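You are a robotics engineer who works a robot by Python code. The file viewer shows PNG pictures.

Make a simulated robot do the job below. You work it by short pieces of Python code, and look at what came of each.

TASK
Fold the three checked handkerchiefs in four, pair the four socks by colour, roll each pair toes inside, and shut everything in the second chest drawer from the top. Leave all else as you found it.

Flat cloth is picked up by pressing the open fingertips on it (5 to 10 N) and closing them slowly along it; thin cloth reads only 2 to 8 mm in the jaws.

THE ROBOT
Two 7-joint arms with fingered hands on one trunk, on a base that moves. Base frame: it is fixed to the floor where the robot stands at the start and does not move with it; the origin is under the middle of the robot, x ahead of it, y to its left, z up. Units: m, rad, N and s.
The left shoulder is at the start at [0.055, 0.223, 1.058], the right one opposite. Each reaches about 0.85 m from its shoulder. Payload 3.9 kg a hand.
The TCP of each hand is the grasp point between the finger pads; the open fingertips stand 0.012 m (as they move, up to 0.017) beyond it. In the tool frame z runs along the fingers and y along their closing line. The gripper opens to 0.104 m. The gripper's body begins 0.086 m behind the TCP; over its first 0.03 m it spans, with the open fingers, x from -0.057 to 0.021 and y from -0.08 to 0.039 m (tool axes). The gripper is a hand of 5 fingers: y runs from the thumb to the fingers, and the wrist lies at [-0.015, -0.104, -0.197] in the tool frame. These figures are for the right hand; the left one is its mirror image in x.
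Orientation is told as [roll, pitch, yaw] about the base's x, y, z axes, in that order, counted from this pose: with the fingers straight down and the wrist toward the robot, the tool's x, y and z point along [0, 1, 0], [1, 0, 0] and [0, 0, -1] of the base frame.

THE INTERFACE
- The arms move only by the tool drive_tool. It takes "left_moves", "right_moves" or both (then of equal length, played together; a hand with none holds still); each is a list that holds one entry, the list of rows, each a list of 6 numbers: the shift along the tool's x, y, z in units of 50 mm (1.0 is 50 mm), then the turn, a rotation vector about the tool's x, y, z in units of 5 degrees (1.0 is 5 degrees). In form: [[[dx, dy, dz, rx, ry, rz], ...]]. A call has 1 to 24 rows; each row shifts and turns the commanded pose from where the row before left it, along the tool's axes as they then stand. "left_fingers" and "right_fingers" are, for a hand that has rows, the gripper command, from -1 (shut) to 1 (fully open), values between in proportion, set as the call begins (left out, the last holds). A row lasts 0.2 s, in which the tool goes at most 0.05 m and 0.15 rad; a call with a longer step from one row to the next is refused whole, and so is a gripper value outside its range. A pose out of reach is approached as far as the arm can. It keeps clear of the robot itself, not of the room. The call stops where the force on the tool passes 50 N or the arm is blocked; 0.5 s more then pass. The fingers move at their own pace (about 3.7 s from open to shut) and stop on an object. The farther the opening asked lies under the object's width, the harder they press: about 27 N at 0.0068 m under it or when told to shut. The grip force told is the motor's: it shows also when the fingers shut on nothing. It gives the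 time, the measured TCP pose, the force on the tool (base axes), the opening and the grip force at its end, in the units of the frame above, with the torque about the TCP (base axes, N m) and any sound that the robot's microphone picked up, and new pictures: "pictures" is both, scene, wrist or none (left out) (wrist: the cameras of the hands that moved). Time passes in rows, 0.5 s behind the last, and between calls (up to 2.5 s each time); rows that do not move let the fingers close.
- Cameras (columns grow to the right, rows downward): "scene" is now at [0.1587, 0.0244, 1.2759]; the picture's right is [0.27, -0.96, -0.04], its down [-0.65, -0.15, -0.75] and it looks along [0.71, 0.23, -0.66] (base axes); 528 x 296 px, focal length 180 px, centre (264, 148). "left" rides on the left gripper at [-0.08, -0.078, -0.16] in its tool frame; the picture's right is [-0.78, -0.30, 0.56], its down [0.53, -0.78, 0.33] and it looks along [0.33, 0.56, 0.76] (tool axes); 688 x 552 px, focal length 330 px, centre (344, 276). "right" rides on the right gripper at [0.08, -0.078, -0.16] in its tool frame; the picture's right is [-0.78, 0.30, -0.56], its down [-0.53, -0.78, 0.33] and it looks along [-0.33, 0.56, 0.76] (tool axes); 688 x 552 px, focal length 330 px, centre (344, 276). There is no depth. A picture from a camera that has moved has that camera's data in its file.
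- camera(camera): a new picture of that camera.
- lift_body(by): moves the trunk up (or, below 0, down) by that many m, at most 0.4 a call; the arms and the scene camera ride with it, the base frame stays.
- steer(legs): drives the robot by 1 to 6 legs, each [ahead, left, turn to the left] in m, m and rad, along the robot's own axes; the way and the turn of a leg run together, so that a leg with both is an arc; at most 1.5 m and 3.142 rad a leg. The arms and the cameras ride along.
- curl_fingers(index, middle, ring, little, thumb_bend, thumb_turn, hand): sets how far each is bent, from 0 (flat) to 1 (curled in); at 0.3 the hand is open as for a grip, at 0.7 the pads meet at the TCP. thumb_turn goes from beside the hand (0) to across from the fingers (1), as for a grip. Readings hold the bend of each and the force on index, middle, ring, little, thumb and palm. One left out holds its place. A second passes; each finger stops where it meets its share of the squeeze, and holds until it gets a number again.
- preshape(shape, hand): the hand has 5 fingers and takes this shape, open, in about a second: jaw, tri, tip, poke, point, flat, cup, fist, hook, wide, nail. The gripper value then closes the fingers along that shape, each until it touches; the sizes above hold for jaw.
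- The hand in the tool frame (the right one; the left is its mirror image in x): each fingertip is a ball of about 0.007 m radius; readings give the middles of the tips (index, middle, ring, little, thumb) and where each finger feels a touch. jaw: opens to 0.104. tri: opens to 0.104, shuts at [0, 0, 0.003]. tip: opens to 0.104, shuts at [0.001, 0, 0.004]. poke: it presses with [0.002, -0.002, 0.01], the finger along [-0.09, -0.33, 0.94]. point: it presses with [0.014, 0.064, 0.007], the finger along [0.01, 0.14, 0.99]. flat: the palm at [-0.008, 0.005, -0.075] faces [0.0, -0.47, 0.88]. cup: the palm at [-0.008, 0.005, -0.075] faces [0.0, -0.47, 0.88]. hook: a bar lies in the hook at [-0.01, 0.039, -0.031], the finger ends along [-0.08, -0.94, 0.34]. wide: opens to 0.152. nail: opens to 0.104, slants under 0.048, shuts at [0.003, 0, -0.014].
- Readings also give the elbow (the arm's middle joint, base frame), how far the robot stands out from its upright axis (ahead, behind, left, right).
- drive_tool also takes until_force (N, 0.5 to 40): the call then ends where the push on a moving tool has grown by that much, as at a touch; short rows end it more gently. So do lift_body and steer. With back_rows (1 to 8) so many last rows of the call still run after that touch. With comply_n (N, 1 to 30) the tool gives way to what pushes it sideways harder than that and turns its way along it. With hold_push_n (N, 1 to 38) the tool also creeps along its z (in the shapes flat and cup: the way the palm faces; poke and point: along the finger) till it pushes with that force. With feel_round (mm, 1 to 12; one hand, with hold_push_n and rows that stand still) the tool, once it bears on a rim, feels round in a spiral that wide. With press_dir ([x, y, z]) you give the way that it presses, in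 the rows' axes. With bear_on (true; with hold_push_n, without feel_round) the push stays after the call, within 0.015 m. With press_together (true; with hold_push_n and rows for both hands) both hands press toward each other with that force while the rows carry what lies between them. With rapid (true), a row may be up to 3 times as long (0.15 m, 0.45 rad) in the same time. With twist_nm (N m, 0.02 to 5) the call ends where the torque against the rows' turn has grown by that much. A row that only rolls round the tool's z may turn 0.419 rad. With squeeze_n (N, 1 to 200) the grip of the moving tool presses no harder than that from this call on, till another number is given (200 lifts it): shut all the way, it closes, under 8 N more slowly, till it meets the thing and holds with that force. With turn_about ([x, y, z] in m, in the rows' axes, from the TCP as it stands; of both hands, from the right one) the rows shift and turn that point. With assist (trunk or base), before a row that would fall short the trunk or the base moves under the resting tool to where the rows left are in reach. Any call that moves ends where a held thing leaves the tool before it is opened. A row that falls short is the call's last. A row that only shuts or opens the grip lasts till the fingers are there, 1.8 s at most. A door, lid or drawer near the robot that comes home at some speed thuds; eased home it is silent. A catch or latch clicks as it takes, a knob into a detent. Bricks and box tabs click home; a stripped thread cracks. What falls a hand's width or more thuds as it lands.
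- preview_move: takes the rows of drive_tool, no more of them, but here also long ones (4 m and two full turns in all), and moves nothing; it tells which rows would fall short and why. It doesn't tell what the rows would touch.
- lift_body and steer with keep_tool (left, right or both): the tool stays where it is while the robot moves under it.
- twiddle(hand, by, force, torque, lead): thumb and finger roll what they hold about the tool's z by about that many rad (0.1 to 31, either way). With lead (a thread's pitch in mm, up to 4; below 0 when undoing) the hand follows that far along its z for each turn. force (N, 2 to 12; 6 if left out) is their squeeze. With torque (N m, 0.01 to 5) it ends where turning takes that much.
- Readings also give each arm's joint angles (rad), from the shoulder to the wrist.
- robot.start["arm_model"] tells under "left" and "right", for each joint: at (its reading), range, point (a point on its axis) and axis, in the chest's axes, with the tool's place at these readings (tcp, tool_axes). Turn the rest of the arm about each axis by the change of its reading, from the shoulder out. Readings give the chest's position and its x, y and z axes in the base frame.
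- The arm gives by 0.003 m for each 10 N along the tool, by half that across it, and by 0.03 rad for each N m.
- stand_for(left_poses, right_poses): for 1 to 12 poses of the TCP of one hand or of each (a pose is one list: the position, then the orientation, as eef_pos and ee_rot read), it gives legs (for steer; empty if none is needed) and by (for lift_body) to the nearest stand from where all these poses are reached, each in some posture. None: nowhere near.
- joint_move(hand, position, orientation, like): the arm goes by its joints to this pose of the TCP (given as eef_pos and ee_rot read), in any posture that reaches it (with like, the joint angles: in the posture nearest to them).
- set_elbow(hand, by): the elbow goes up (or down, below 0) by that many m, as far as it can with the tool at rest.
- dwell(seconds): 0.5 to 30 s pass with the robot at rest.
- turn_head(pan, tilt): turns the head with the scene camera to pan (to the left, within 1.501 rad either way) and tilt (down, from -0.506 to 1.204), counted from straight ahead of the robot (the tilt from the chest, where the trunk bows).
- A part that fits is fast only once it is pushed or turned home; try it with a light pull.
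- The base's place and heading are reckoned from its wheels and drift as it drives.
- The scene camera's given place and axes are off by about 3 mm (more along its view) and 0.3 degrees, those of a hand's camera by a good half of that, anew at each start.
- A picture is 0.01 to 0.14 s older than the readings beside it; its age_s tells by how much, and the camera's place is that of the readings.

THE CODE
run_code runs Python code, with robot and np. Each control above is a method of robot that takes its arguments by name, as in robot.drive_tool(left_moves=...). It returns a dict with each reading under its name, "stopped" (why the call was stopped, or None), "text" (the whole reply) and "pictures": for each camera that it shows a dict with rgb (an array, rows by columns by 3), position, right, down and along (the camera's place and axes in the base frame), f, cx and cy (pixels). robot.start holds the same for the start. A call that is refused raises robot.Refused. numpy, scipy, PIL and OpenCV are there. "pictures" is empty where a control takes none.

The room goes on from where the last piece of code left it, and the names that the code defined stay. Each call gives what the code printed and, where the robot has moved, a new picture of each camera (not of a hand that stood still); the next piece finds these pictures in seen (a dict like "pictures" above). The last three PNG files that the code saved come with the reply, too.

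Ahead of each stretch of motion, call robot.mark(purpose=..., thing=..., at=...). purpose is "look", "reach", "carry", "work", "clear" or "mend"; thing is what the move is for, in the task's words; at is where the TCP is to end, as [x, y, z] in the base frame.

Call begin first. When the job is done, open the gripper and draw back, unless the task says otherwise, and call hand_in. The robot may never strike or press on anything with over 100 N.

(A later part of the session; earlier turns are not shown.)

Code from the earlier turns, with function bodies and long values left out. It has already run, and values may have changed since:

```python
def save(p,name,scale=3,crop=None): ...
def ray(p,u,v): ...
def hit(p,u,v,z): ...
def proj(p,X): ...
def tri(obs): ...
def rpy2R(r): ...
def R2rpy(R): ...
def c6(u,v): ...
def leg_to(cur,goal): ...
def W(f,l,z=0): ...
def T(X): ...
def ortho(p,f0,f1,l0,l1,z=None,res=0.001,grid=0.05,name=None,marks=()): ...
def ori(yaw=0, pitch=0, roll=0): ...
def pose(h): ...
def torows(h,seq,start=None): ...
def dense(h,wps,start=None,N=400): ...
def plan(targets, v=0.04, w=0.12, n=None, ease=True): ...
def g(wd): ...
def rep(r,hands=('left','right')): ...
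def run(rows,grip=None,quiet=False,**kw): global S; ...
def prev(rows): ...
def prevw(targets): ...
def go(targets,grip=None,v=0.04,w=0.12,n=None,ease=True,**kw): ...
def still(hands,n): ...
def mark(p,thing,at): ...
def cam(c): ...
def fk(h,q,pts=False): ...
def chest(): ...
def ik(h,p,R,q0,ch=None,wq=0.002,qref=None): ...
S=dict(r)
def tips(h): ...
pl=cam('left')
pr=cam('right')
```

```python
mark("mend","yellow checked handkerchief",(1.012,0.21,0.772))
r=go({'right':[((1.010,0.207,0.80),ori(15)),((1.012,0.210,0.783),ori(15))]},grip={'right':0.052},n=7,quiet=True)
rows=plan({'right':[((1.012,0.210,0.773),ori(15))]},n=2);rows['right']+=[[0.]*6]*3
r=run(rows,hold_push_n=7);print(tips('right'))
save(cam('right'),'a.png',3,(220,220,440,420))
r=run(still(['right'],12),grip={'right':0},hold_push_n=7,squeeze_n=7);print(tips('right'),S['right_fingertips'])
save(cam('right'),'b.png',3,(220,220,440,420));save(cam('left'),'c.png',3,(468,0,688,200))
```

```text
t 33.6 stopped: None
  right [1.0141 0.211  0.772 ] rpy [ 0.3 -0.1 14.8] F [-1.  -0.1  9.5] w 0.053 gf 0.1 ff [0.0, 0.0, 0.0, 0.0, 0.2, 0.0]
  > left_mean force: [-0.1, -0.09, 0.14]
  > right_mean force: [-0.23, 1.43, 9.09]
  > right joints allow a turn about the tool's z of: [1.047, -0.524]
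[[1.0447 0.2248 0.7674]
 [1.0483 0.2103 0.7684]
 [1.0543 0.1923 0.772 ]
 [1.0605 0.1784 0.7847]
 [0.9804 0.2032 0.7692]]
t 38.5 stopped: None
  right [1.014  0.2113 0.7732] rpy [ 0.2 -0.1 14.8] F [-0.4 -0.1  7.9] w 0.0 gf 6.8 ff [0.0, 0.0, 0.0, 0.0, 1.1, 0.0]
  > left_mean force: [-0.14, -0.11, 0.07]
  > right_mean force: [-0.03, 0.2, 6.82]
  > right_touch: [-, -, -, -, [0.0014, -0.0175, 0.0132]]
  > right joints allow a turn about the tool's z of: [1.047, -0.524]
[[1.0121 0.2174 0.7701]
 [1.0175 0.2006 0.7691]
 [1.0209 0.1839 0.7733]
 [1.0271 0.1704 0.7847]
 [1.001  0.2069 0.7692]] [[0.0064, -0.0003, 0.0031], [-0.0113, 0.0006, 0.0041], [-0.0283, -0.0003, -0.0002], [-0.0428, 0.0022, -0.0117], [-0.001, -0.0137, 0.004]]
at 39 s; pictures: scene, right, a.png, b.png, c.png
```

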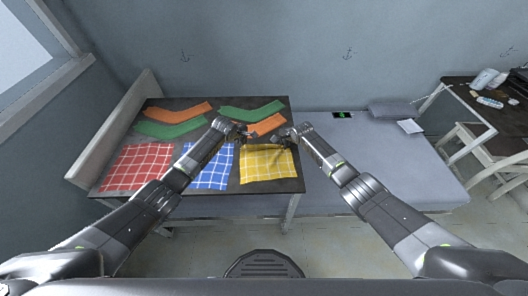

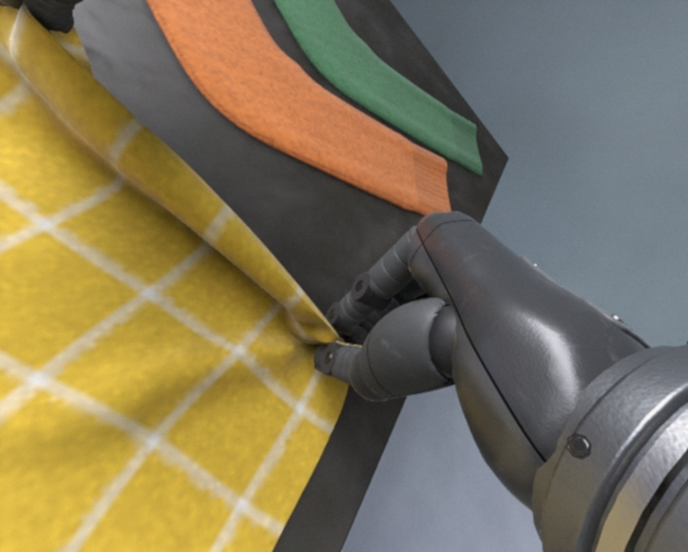

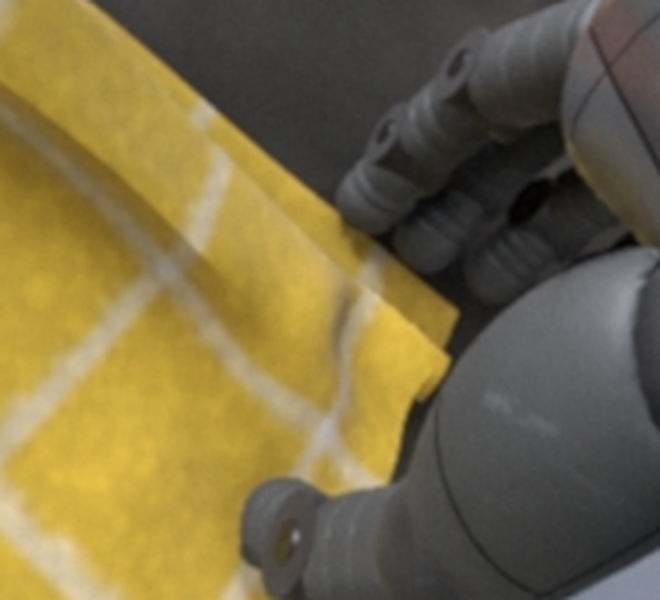

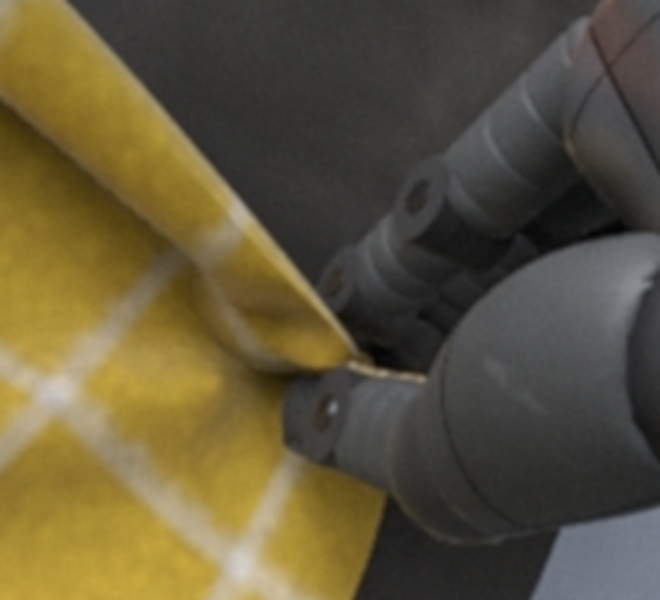

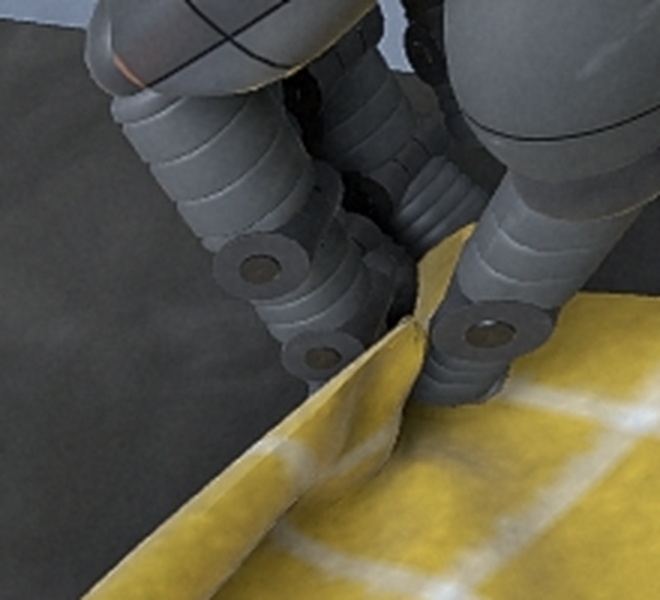

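```python
mark("work","yellow checked handkerchief",(0.93,0.21,0.84))
r=go({'left':[((0.995,0.403,0.822),ori(-15)),((0.93,0.403,0.852),ori(-15))],'right':[((0.998,0.209,0.805),ori(15)),((0.93,0.207,0.838),ori(15))]},v=0.014)
pl=cam('left');pr=cam('right');ps=cam('scene')
ortho(ps,0.74,1.1,0.1,0.5,res=0.0005,name='a.png')
```

```text
t 41.0 stopped: None
  left [0.9308 0.4029 0.852 ] rpy [  0.1   0.2 -14.7] F [ 0.3 -0.6 -0.2] w 0.0 gf 26.8 ff [0.1, 0.1, 0.0, 0.0, 0.1, 0.0]
  right [0.9283 0.2055 0.8329] rpy [-0.3  0.3 15.3] F [ 0.4  0.3 -0.1] w 0.0 gf 6.5 ff [0.0, 0.0, 0.0, 0.1, 0.1, 0.0]
  > left joints allow a turn about the tool's z of: [1.92, -2.094]
  > right joints allow a turn about the tool's z of: [2.094, -1.745]
at 41 s; pictures: scene, right, left, a.png
```

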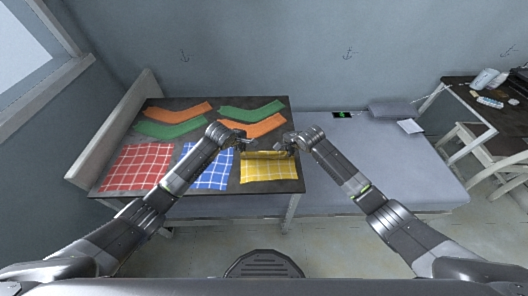

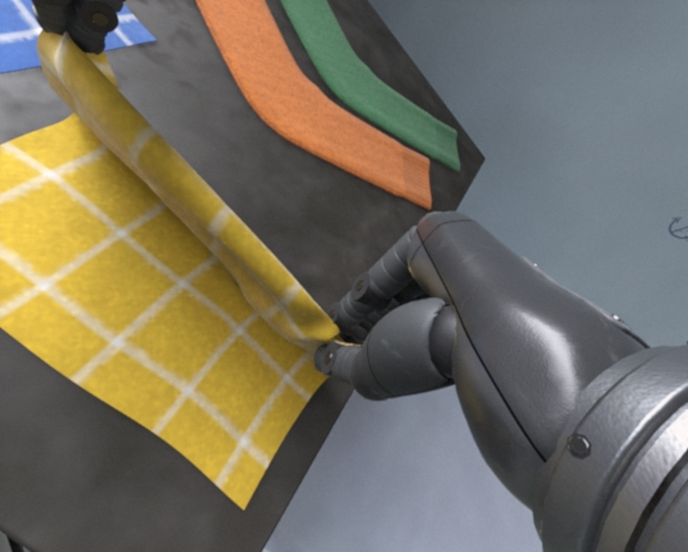

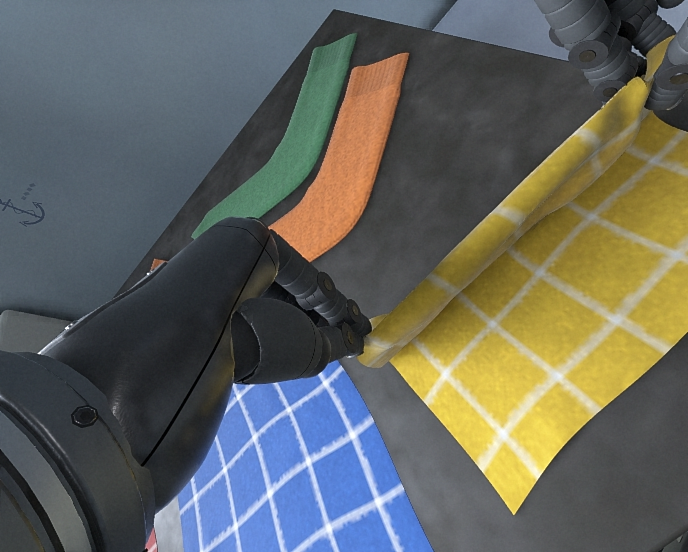

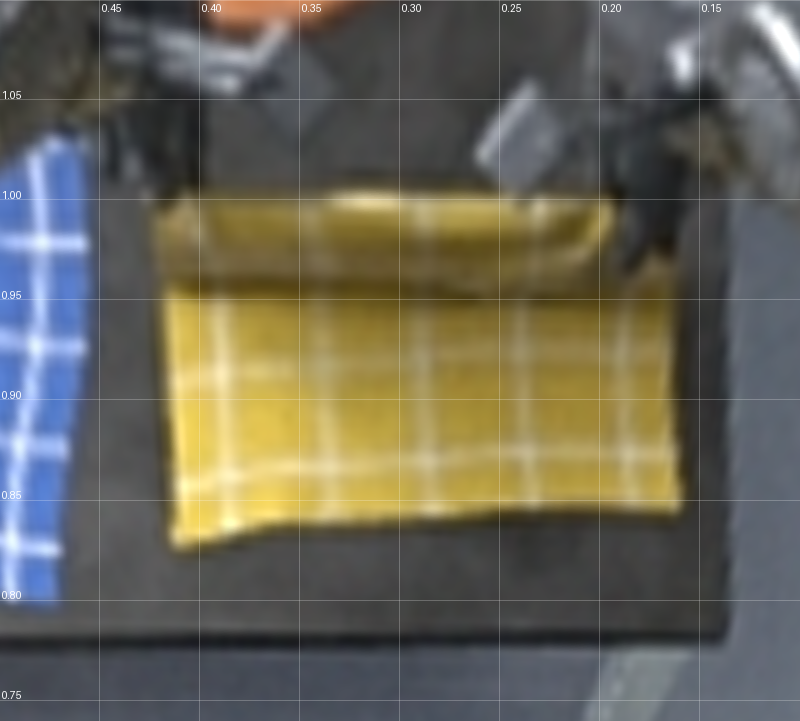

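```python
a=T(hit(pl,515,514,0.757));b=T(hit(pr,246,509,0.757));print(a,b)
mark("work","yellow checked handkerchief",(b[0]+0.022,b[1]+0.033,0.78))
r=go({'left':[((a[0]+0.05,a[1]-0.02,0.825),ori(-15)),((a[0]+0.012,a[1]-0.02,0.780),ori(-15))],'right':[((b[0]+0.055,b[1]+0.035,0.815),ori(15)),((b[0]+0.028,b[1]+0.034,0.780),ori(15))]},v=0.014)
pl=cam('left');pr=cam('right');ps=cam('scene')
ortho(ps,0.74,1.1,0.1,0.5,res=0.0005,name='a.png')
```

```text
[0.819  0.4148 0.757 ] [0.8414 0.1632 0.757 ]
t 43.9 stopped: None
  left [0.8304 0.3944 0.7808] rpy [  0.1   0.2 -15.3] F [ 0.9 -1.8  1.2] w 0.0 gf 26.8 ff [0.0, 0.0, 0.0, 0.0, 0.0, 0.0]
  right [0.8691 0.1972 0.7801] rpy [ 0.1  0.2 14.8] F [-0.3  1.6  0.2] w 0.0 gf 7.0 ff [0.0, 0.0, 0.0, 0.0, 0.0, 0.0]
  > left joints allow a turn about the tool's z of: [3.491, -1.222]
  > right joints allow a turn about the tool's z of: [1.396, -2.269]
at 44 s; pictures: scene, right, left, a.png
```

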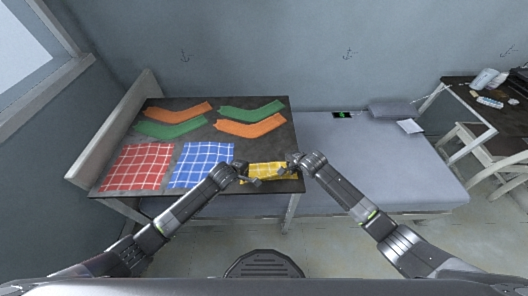

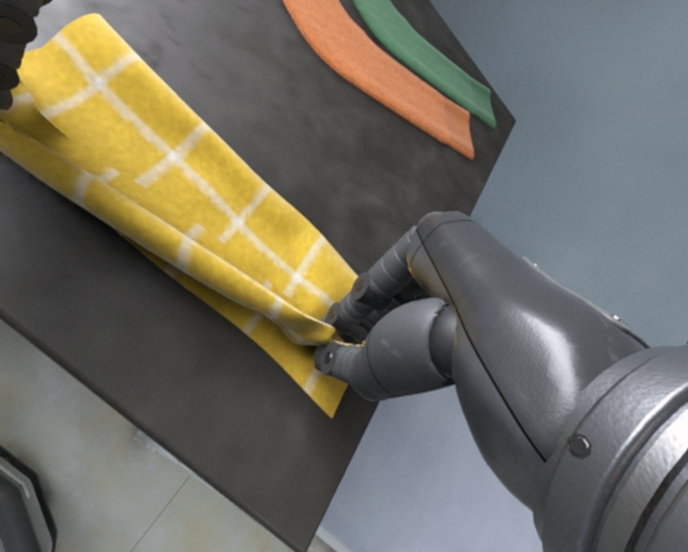

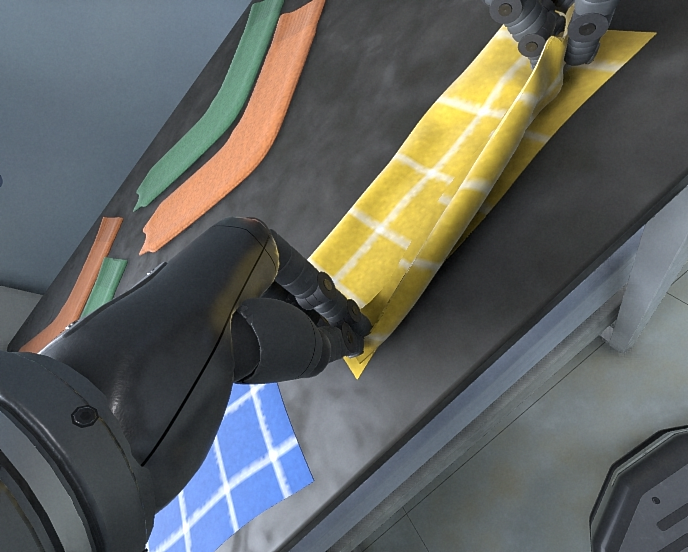

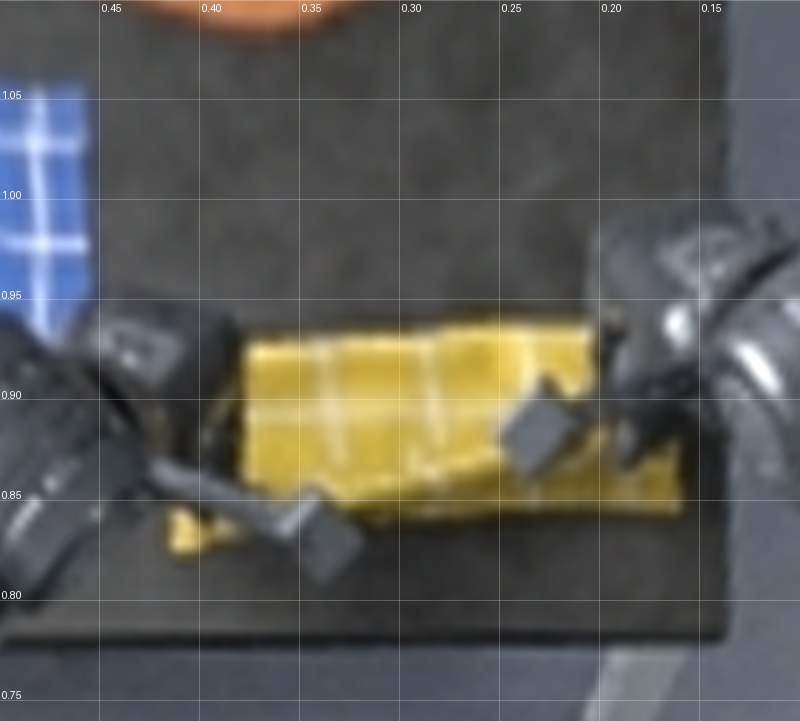

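```python
mark("clear","yellow checked handkerchief",(0.869,0.197,0.78))
r=run(still(['left','right'],3),grip={'left':0.022,'right':0.022})
pl=cam('left');pr=cam('right');ps=cam('scene')
save(pl,'a.png',2,(260,0,688,420));save(pr,'b.png',2,(0,0,440,440))
```

```text
t 45.3 stopped: None
  left [0.8303 0.3951 0.7805] rpy [  0.1   0.3 -15.3] F [ 0.3 -0.4  0. ] w 0.0236 gf 0.1 ff [0.1, 0.1, 0.0, 0.0, 0.0, 0.0]
  right [0.8695 0.197  0.7804] rpy [ 0.1  0.1 14.8] F [-0.   0.1  0. ] w 0.0213 gf 0.1 ff [0.0, 0.0, 0.0, 0.1, 0.0, 0.0]
  > left_mean force: [-0.63, -0.21, 0.45]
  > right_mean force: [0.51, -0.17, 0.08]
  > left joints allow a turn about the tool's z of: [3.491, -1.222]
  > right joints allow a turn about the tool's z of: [1.396, -2.269]
at 45 s; pictures: scene, right, left, a.png, b.png
```

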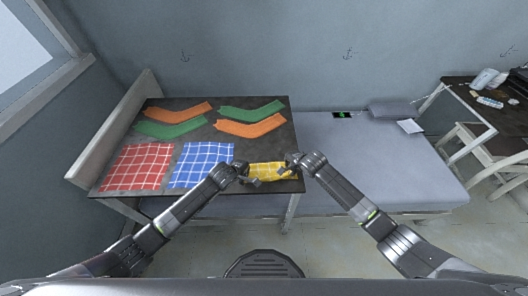

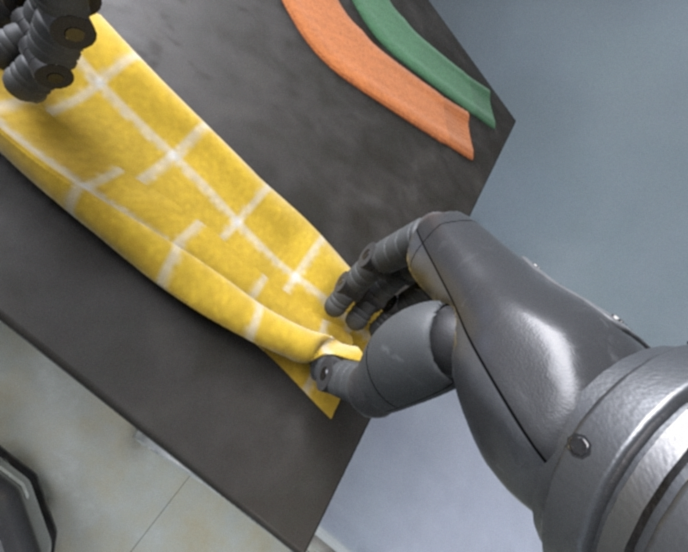

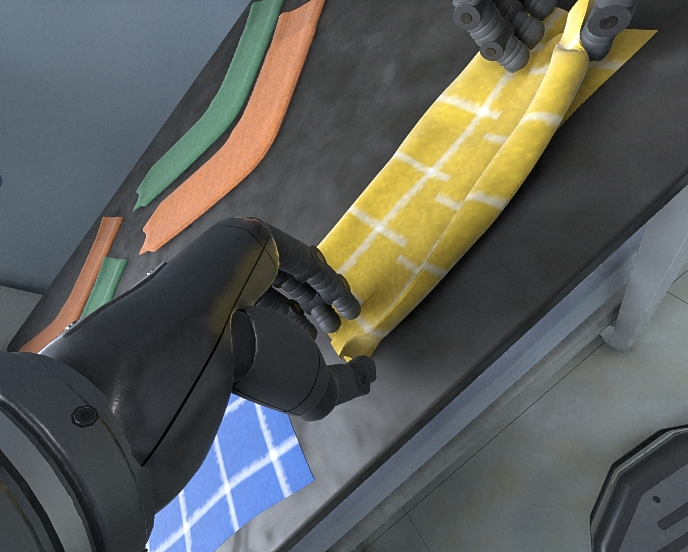

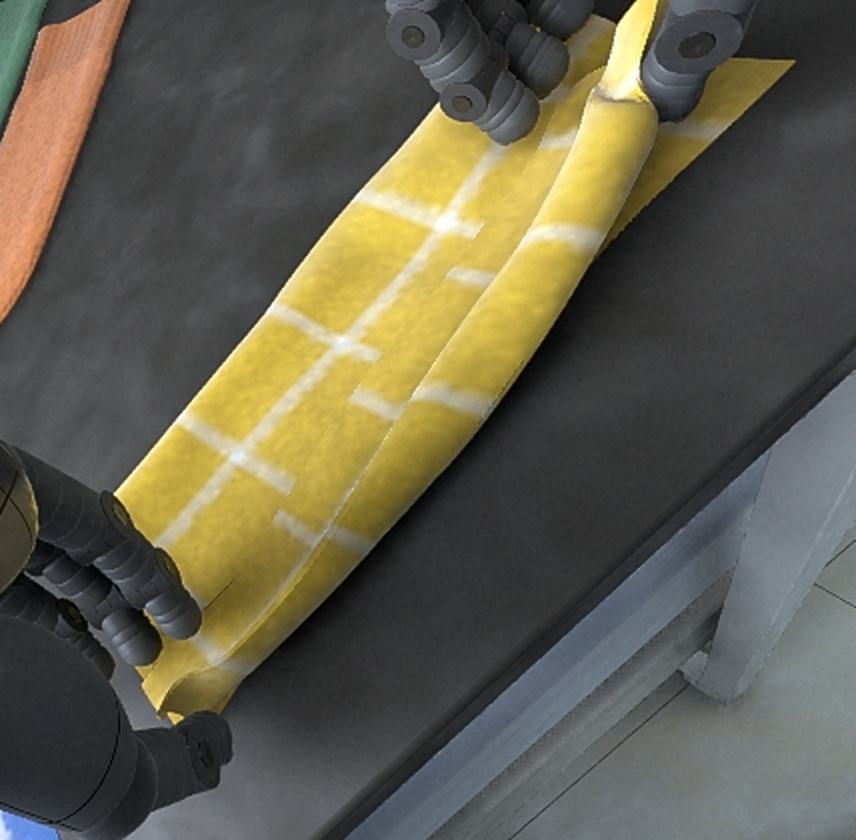

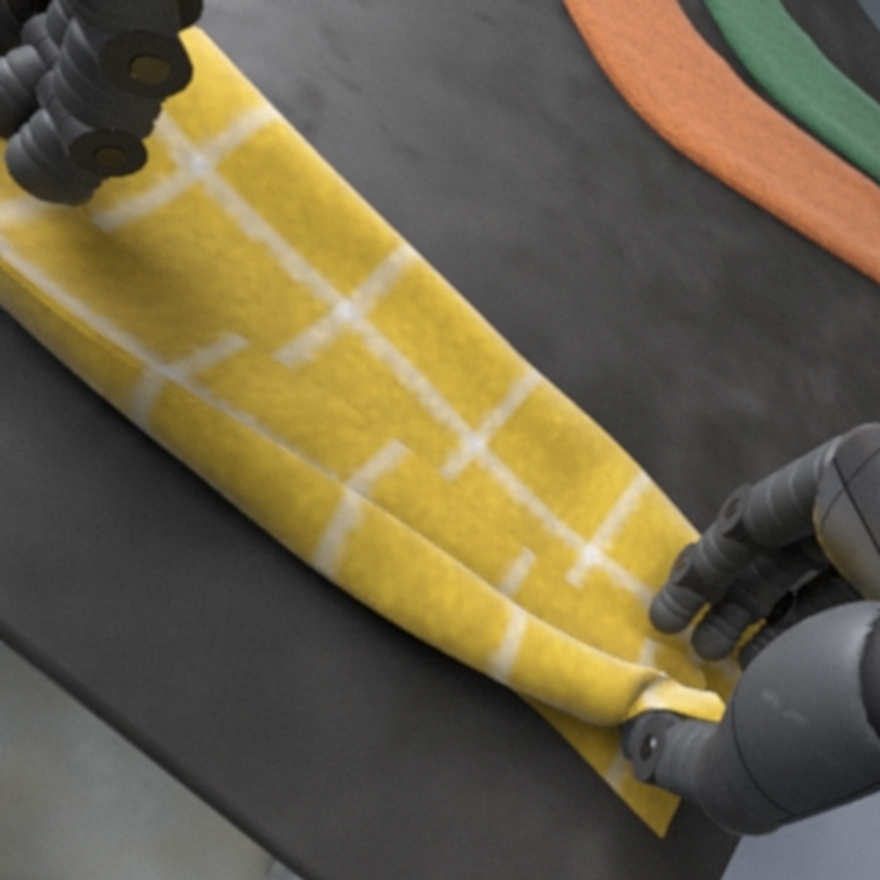

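```python
ortho(pl,0.78,0.98,0.12,0.47,z=0.762,res=0.0004,name='a.png');ortho(pr,0.78,0.98,0.12,0.47,z=0.762,res=0.0004,name='b.png')
print(tips('left'),tips('right'))
# white line crossings / hem edge points seen by both hand cameras
for n,(a,b) in {'cross1':((260+343/2,345/2),(347/2,311/2)),'cross2':((260+446/2,226/2),(475/2,444/2)),'cross0':((260+239/2,457/2),(200/2,165/2)),'hem1':((260+352/2,396/2),(402/2,446/2)),'hem2':((260+450/2,272/2),(527/2,553/2)),'hem0':((260+277/2,516/2),(243/2,341/2)),'NR':((260+796/2,60/2),(665/2,836/2))}.items():
    X,e=tri([(pl,*a),(pr,*b)]);print(n,T(X),e)
```

```text
[[0.8463 0.3845 0.7761]
 [0.8508 0.4019 0.7767]
 [0.8558 0.4169 0.7808]
 [0.8611 0.4307 0.7922]
 [0.8117 0.3999 0.7771]] [[0.8855 0.2073 0.7765]
 [0.8898 0.1915 0.776 ]
 [0.8949 0.1757 0.7807]
 [0.9005 0.161  0.7931]
 [0.8508 0.1927 0.7777]]
cross1 [0.8414 0.306  0.8214] [array([-12.6,  -7.1]), array([-9.8, 14.7])]
cross2 [0.842  0.2732 0.8212] [array([-12.1,  -5.7]), array([-8. , 12.6])]
cross0 [0.8421 0.3404 0.8202] [array([-11.1,  -6.5]), array([-9.2, 14.7])]
hem1 [0.8732 0.299  0.7526] [array([-0.5, -0.2]), array([-0.2,  0.5])]
hem2 [0.8752 0.2511 0.757 ] [array([-0.2, -0. ]), array([-0. ,  0.2])]
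hem0 [0.8613 0.3452 0.7532] [array([-0.7, -0.3]), array([-0.4,  0.8])]
NR [0.8426 0.1598 0.7513] [array([-0.4,  0. ]), array([0. , 0.2])]
at 45 s; pictures: a.png, b.png
```

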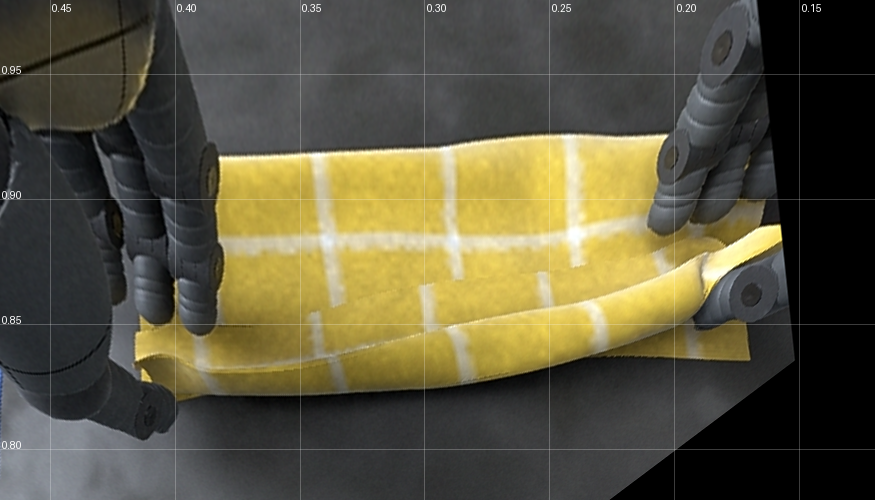

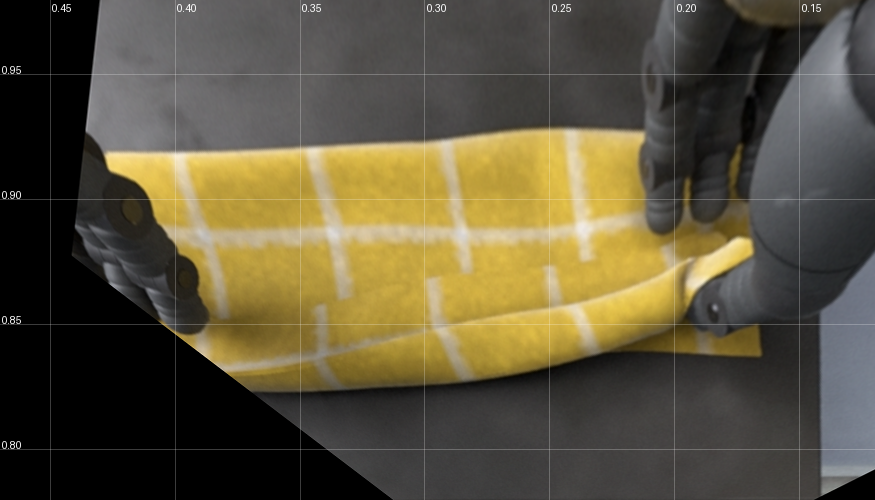

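```python
ZT=0.760
mark("work","yellow checked handkerchief",(0.82,0.19,0.778))
r=go({'left':[((0.826,0.397,0.780),ori(-15,-12))],'right':[((0.864,0.195,0.780),ori(15,-12))]},n=2,quiet=True)
r=run(still(['left','right'],3),hold_push_n=2);print(tips('left'),tips('right'))
def slide(d,n):  # d: {hand:(df,dl,dz)} straight rows in tool axes
    return {h:[[*(pose(h)[1].T@(W(*v)/n)/0.05),0.,0.,0.] for _ in range(n)] for h,v in d.items()}
rows=slide({'left':(-0.028,0,0),'right':(-0.04,-0.004,0)},6)
rows={h:[[float(x) for x in q] for q in v] for h,v in rows.items()}
r=run(rows,hold_push_n=2);print(tips('left'),tips('right'))
pl=cam('left');pr=cam('right')
ortho(pl,0.76,0.98,0.12,0.47,z=0.76,res=0.0004,name='a.png');ortho(pr,0.76,0.98,0.12,0.47,z=0.76,res=0.0004,name='b.png')
```

```text
t 47.3 stopped: None
  left [0.8261 0.3967 0.7772] rpy [ -0.2  11.6 -15. ] F [0.5 0.3 0.3] w 0.0235 gf 0.0 ff [0.0, 0.0, 0.1, 0.1, 0.1, 0.0]
  right [0.8635 0.1952 0.7774] rpy [-0.3 11.7 15.2] F [0.4 0.3 0.1] w 0.0213 gf 0.0 ff [0.1, 0.1, 0.0, 0.0, 0.1, 0.0]
  > left_mean force: [0.1, -0.53, 0.32]
  > right_mean force: [0.1, -0.3, -0.18]
  > left joints allow a turn about the tool's z of: [2.269, -1.396]
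  > right joints allow a turn about the tool's z of: [2.094, -1.745]
[[0.841  0.3865 0.7694]
 [0.8455 0.4039 0.7699]
 [0.8512 0.4187 0.7736]
 [0.8585 0.432  0.7844]
 [0.8072 0.4014 0.7776]] [[0.8783 0.2052 0.7699]
 [0.8826 0.1894 0.7696]
 [0.8887 0.1739 0.7741]
 [0.8967 0.16   0.7859]
 [0.8446 0.1907 0.7786]]
t 49.1 stopped: None
  left [0.7975 0.3971 0.777 ] rpy [ -0.1  11.5 -15. ] F [1.  0.  1.5] w 0.0216 gf 0.1 ff [0.0, 0.0, 0.0, 0.0, 0.0, 0.1]
  right [0.8227 0.1907 0.7775] rpy [-0.3 11.6 15.2] F [0.1 0.2 0. ] w 0.0223 gf 0.0 ff [0.1, 0.1, 0.0, 0.0, 0.1, 0.0]
  > left joints allow a turn about the tool's z of: [2.793, -1.396]
  > right joints allow a turn about the tool's z of: [1.745, -2.269]
[[0.8112 0.3867 0.7701]
 [0.817  0.4043 0.7698]
 [0.8226 0.4192 0.7735]
 [0.8299 0.4324 0.7843]
 [0.7786 0.4018 0.7774]] [[0.8376 0.2007 0.77  ]
 [0.8419 0.185  0.7697]
 [0.848  0.1695 0.7742]
 [0.856  0.1555 0.7861]
 [0.8039 0.1862 0.7787]]
at 49 s; pictures: scene, right, left, a.png, b.png
```

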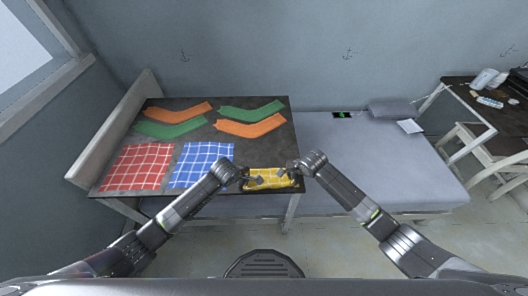

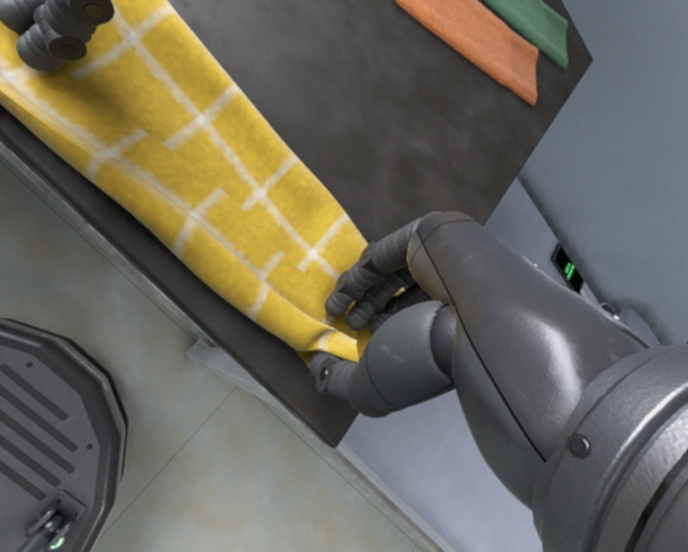

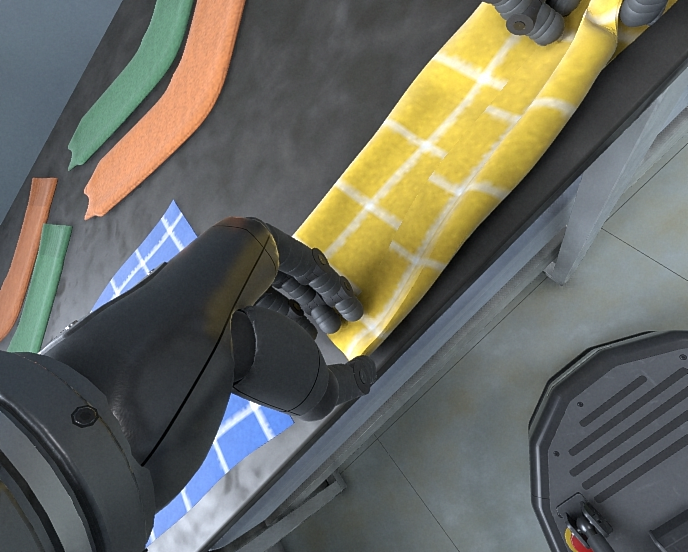

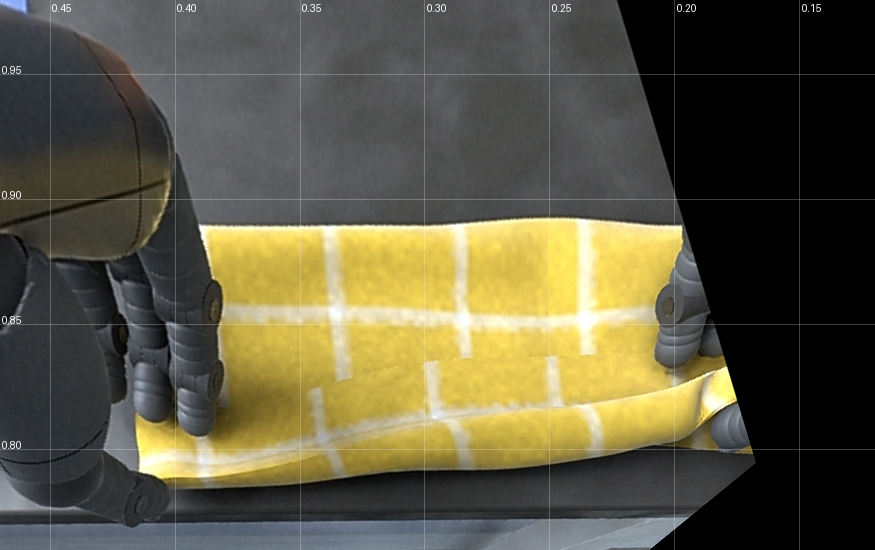

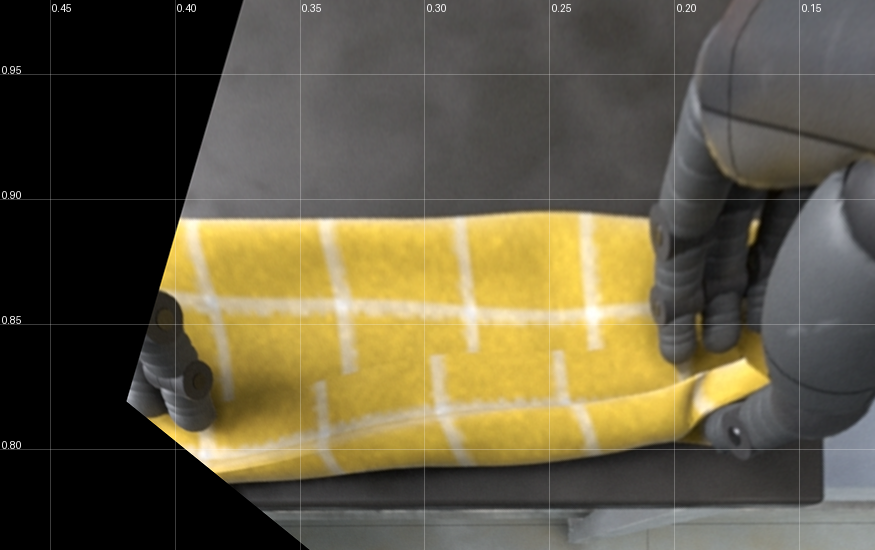

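```python
mark("mend","yellow checked handkerchief",(0.82,0.195,0.776))
r=go({'left':[((0.798,0.394,0.7752),ori(-15))],'right':[((0.820,0.194,0.777),ori(15))]},n=3)
r=run(still(['left','right'],6),grip={'left':0,'right':0},squeeze_n=7);print(tips('left'),tips('right'))
r=go({'left':[((0.805,0.394,0.80),ori(-15))],'right':[((0.827,0.194,0.80),ori(15))]},n=3)
pl=cam('left');pr=cam('right')
save(pl,'a.png',2,(260,0,688,420));save(pr,'b.png',2,(0,0,440,440))
```

```text
t 50.9 stopped: None
  left [0.7984 0.3947 0.7746] rpy [ -0.1   0.2 -15. ] F [ 0.2 -0.3  0. ] w 0.0235 gf 0.0 ff [0.0, 0.0, 0.0, 0.0, 0.0, 0.0]
  right [0.8211 0.1944 0.7768] rpy [ 0.1  0.2 14.8] F [ 0.3  0.1 -0.1] w 0.0221 gf 0.1 ff [0.0, 0.0, 0.1, 0.0, 0.0, 0.0]
  > left joints allow a turn about the tool's z of: [3.84, -1.222]
  > right joints allow a turn about the tool's z of: [1.396, -3.491]
t 53.9 stopped: None
  left [0.7983 0.3944 0.7747] rpy [ -0.1   0.2 -15. ] F [-0.4 -0.4  0.8] w 0.0 gf 6.9 ff [0.0, 0.0, 0.1, 0.0, 0.0, 0.0]
  right [0.8211 0.1943 0.777 ] rpy [ 0.1  0.2 14.8] F [ 0.2 -0.2  0.5] w 0.0 gf 6.8 ff [0.0, 0.0, 0.0, 0.0, 0.0, 0.1]
  > left_mean force: [-0.27, 0.07, 0.58]
  > right_mean force: [0.01, -0.25, 0.27]
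  > left joints allow a turn about the tool's z of: [3.84, -1.222]
  > right joints allow a turn about the tool's z of: [1.396, -3.491]
[[0.8024 0.3872 0.7704]
 [0.8027 0.4058 0.7715]
 [0.8057 0.4214 0.7736]
 [0.8109 0.4354 0.7879]
 [0.7921 0.3959 0.7711]] [[0.8213 0.2015 0.7726]
 [0.828  0.1846 0.7717]
 [0.8265 0.1675 0.7757]
 [0.8334 0.1552 0.789 ]
 [0.8094 0.1912 0.7721]]
t 55.0 stopped: None
  left [0.8059 0.3941 0.8   ] rpy [ -0.1   0.2 -14.9] F [0.  0.  0.3] w 0.0 gf 7.2 ff [0.0, 0.0, 0.0, 0.1, 0.0, 0.1]
  right [0.8269 0.1941 0.7994] rpy [ 0.1  0.2 15.3] F [ 0.1  0.2 -0.2] w 0.0 gf 7.2 ff [0.0, 0.1, 0.0, 0.1, 0.1, 0.0]
  > left joints allow a turn about the tool's z of: [3.84, -1.222]
  > right joints allow a turn about the tool's z of: [1.396, -3.491]
at 55 s; pictures: scene, right, left, a.png, b.png
```

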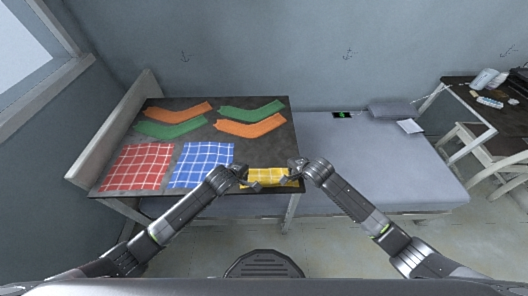

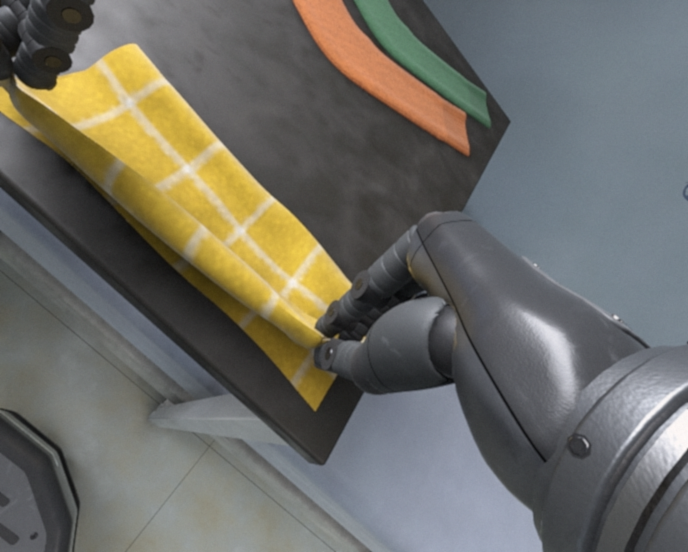

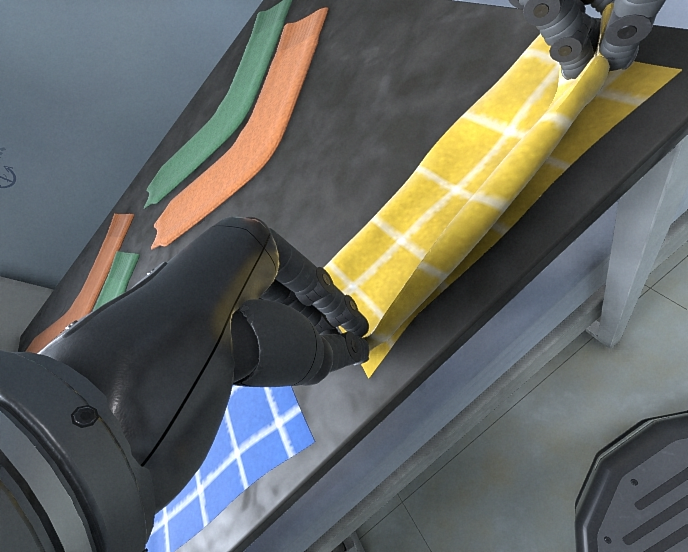

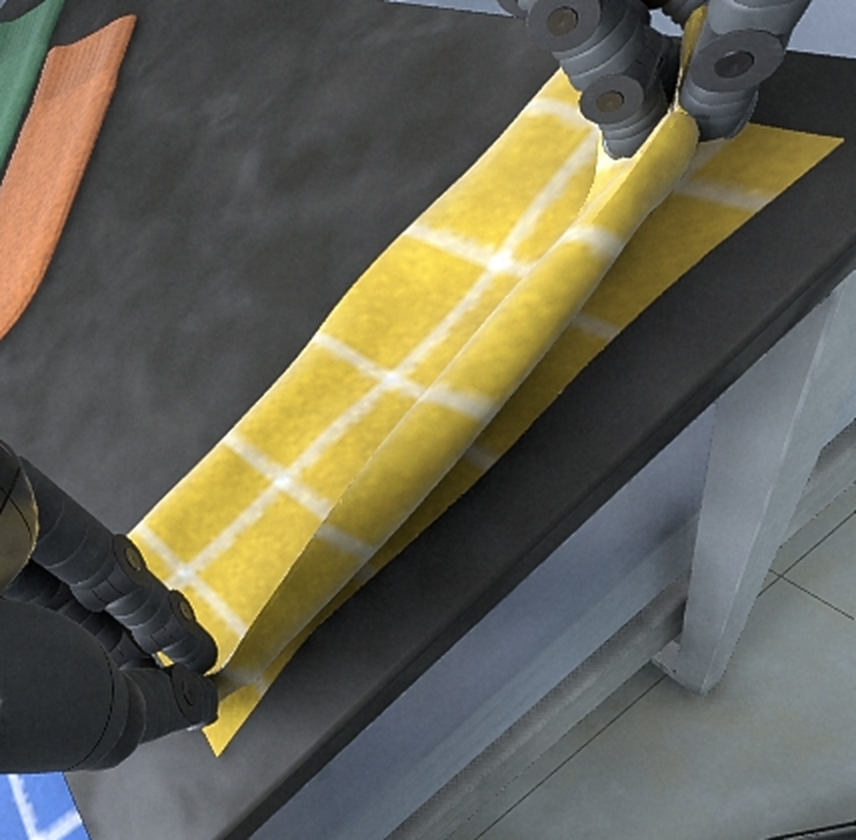

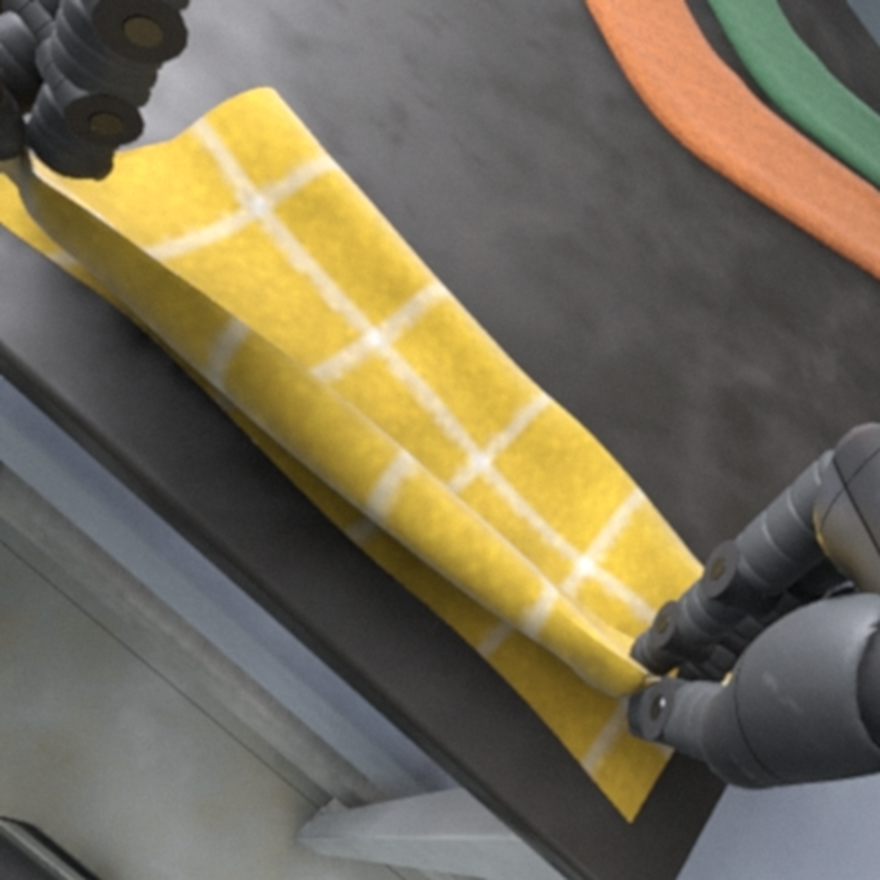

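```python
mark("mend","yellow checked handkerchief",(1.02,0.198,0.776))
r=go({'left':[((0.90,0.396,0.852),ori(-15)),((0.98,0.398,0.815),ori(-15)),((1.032,0.398,0.776),ori(-15))],'right':[((0.905,0.194,0.842),ori(15)),((0.975,0.193,0.81),ori(15)),((1.02,0.192,0.776),ori(15))]},v=0.02)
r=run(still(['left','right'],3),grip={'left':0.03,'right':0.04},quiet=True)
r=go({'left':[((1.02,0.398,0.815),ori(-13)),((0.945,0.398,0.81),ori(-10))],'right':[((1.01,0.192,0.815),ori(13)),((0.945,0.195,0.81),ori(10))]},grip={'left':0.05,'right':0.05},v=0.025)
pl=cam('left');pr=cam('right')
ortho(pl,0.76,1.1,0.12,0.47,res=0.0005,name='a.png');ortho(pr,0.76,1.1,0.12,0.47,res=0.0005,name='b.png')
```

```text
t 58.9 stopped: None
  left [1.0322 0.3969 0.776 ] rpy [ -0.   -0.3 -15. ] F [ 0.  -1.5  0.3] w 0.0 gf 7.2 ff [0.0, 0.1, 0.0, 0.0, 0.0, 0.0]
  right [1.0213 0.1916 0.777 ] rpy [-0.  -0.2 14.8] F [-0.1  1.3  0.8] w 0.0 gf 7.1 ff [0.0, 0.0, 0.1, 0.1, 0.0, 0.1]
  > left joints allow a turn about the tool's z of: [0.524, -0.873]
  > right joints allow a turn about the tool's z of: [1.047, -0.524]
t 63.2 stopped: None
  left [0.9447 0.3985 0.8106] rpy [  0.2   0.3 -10.1] F [0.2 0.1 0. ] w 0.0476 gf 0.0 ff [0.0, 0.0, 0.0, 0.0, 0.0, 0.0]
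  right [0.9452 0.1949 0.8102] rpy [ 0.1 -0.1 10. ] F [0.3 0.3 0.1] w 0.0473 gf 0.0 ff [0.1, 0.1, 0.0, 0.0, 0.1, 0.0]
  > left joints allow a turn about the tool's z of: [1.571, -1.745]
  > right joints allow a turn about the tool's z of: [1.745, -1.571]
at 63 s; pictures: scene, right, left, a.png, b.png
```

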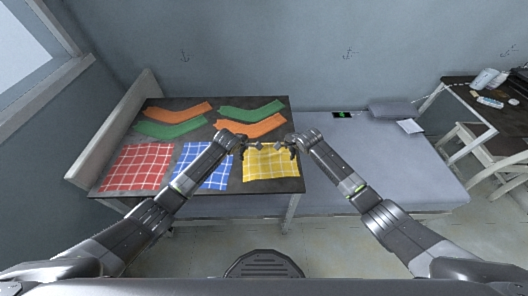

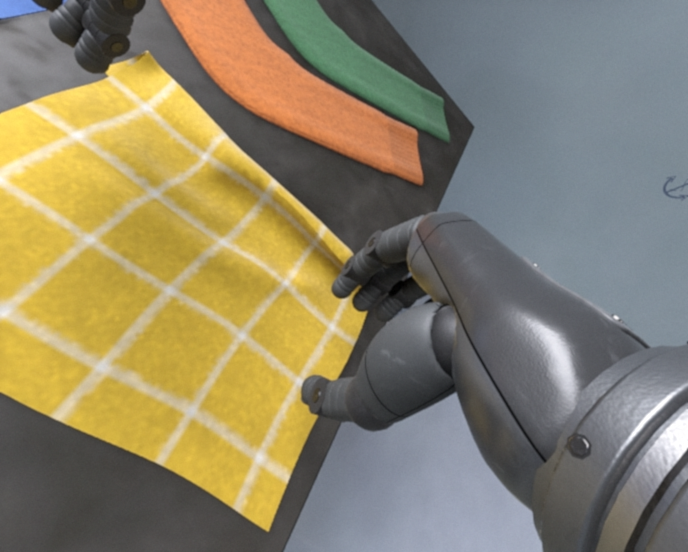

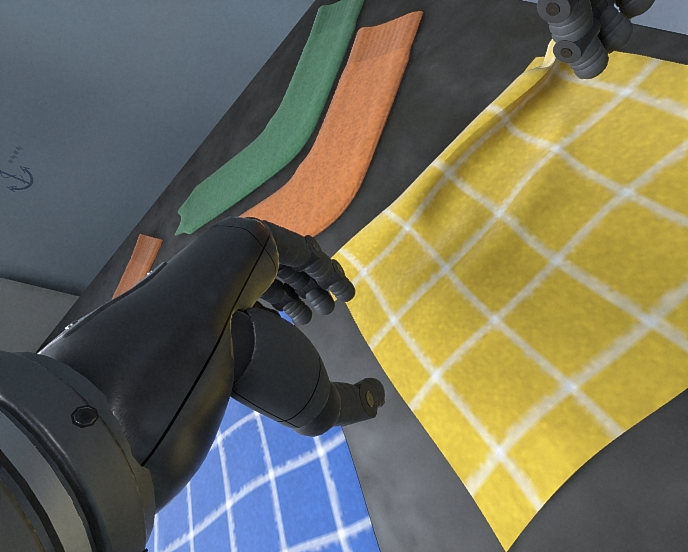

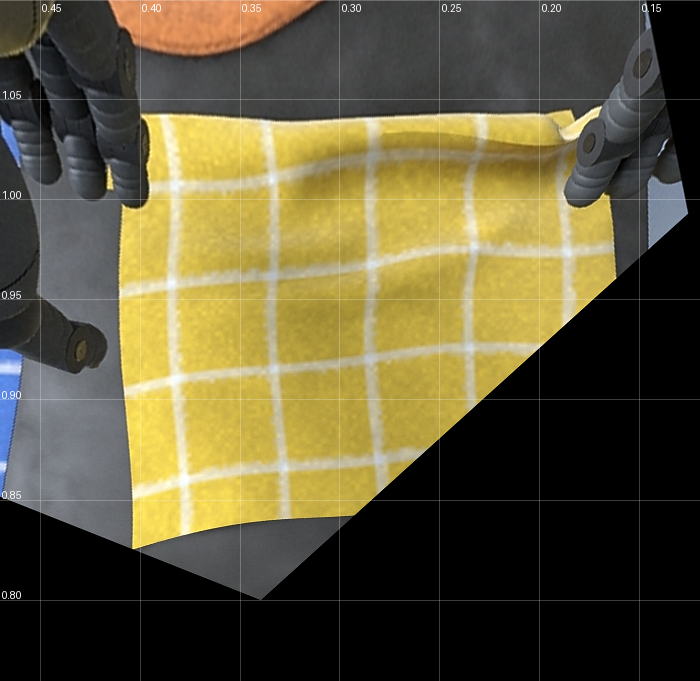

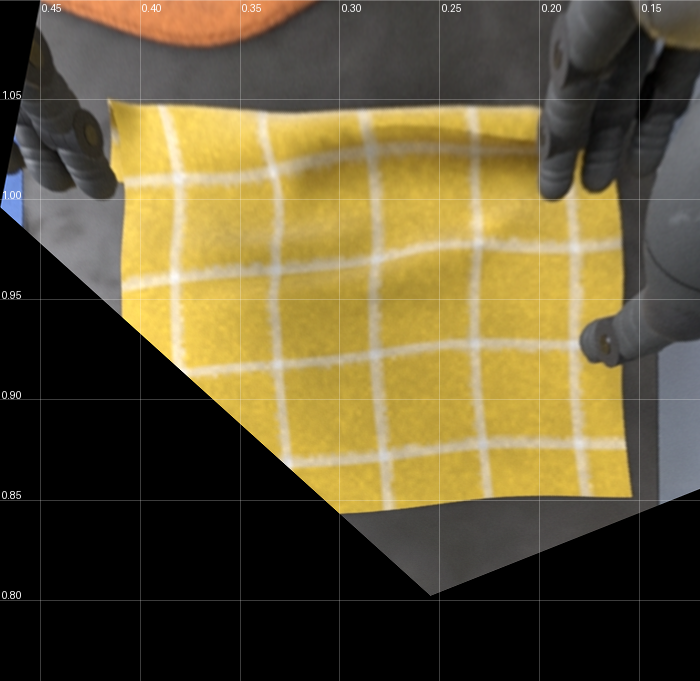

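```python
def pinch(tg,zc=0.773,push=6,sq=7,nclose=11,look=False):
    # tg: {hand:((f,l),R)}; hand is already just above. last bit down, press, close along the cloth
    rows=plan({h:[((p[0],p[1],zc+0.001),R)] for h,(p,R) in tg.items()},n=2)
    for h in rows: rows[h]+=[[0.]*6]*2
    r=run(rows,hold_push_n=push,quiet=True)
    print('touch',{h:(T(r[h+'_eef_pos']),r[h+'_wrist_force'][2]) for h in tg})
    r=run(still(list(tg),nclose),grip={h:0 for h in tg},hold_push_n=push,squeeze_n=sq)
    return r
tg={'left':((0.959,0.383),ori(-8)),'right':((0.976,0.186),ori(13))}
mark("reach","yellow checked handkerchief",(0.976,0.186,0.773))
go({h:[((p[0],p[1],0.783),R)] for h,(p,R) in tg.items()},n=4,quiet=True)
mark("work","yellow checked handkerchief",(0.95,0.186,0.89))
pinch(tg)
pl=cam('left');pr=cam('right')
save(pl,'a.png',1.5,(260,0,688,420));save(pr,'b.png',1.5,(0,0,440,440))
```

```text
touch {'left': (array([0.9597, 0.3819, 0.7717]), 8.0), 'right': (array([0.9765, 0.1874, 0.772 ]), 6.0)}
t 70.7 stopped: None
  left [0.9597 0.381  0.7728] rpy [-0.5 -0.2 -7.8] F [ 0.7 -1.2  6. ] w 0.0 gf 6.6 ff [0.0, 0.1, 0.0, 0.0, 0.0, 0.0]
  right [0.9763 0.1882 0.7725] rpy [ 0.3 -0.3 13.3] F [-0.9  0.6  5.6] w 0.0 gf 7.2 ff [0.0, 0.0, 0.0, 0.0, 0.0, 0.0]
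  > left_mean force: [-1.56, -0.49, 5.95]
  > right_mean force: [0.92, 0.68, 5.94]
  > left joints allow a turn about the tool's z of: [1.396, -1.222]
  > right joints allow a turn about the tool's z of: [1.396, -1.047]
at 71 s; pictures: scene, right, left, a.png, b.png
```

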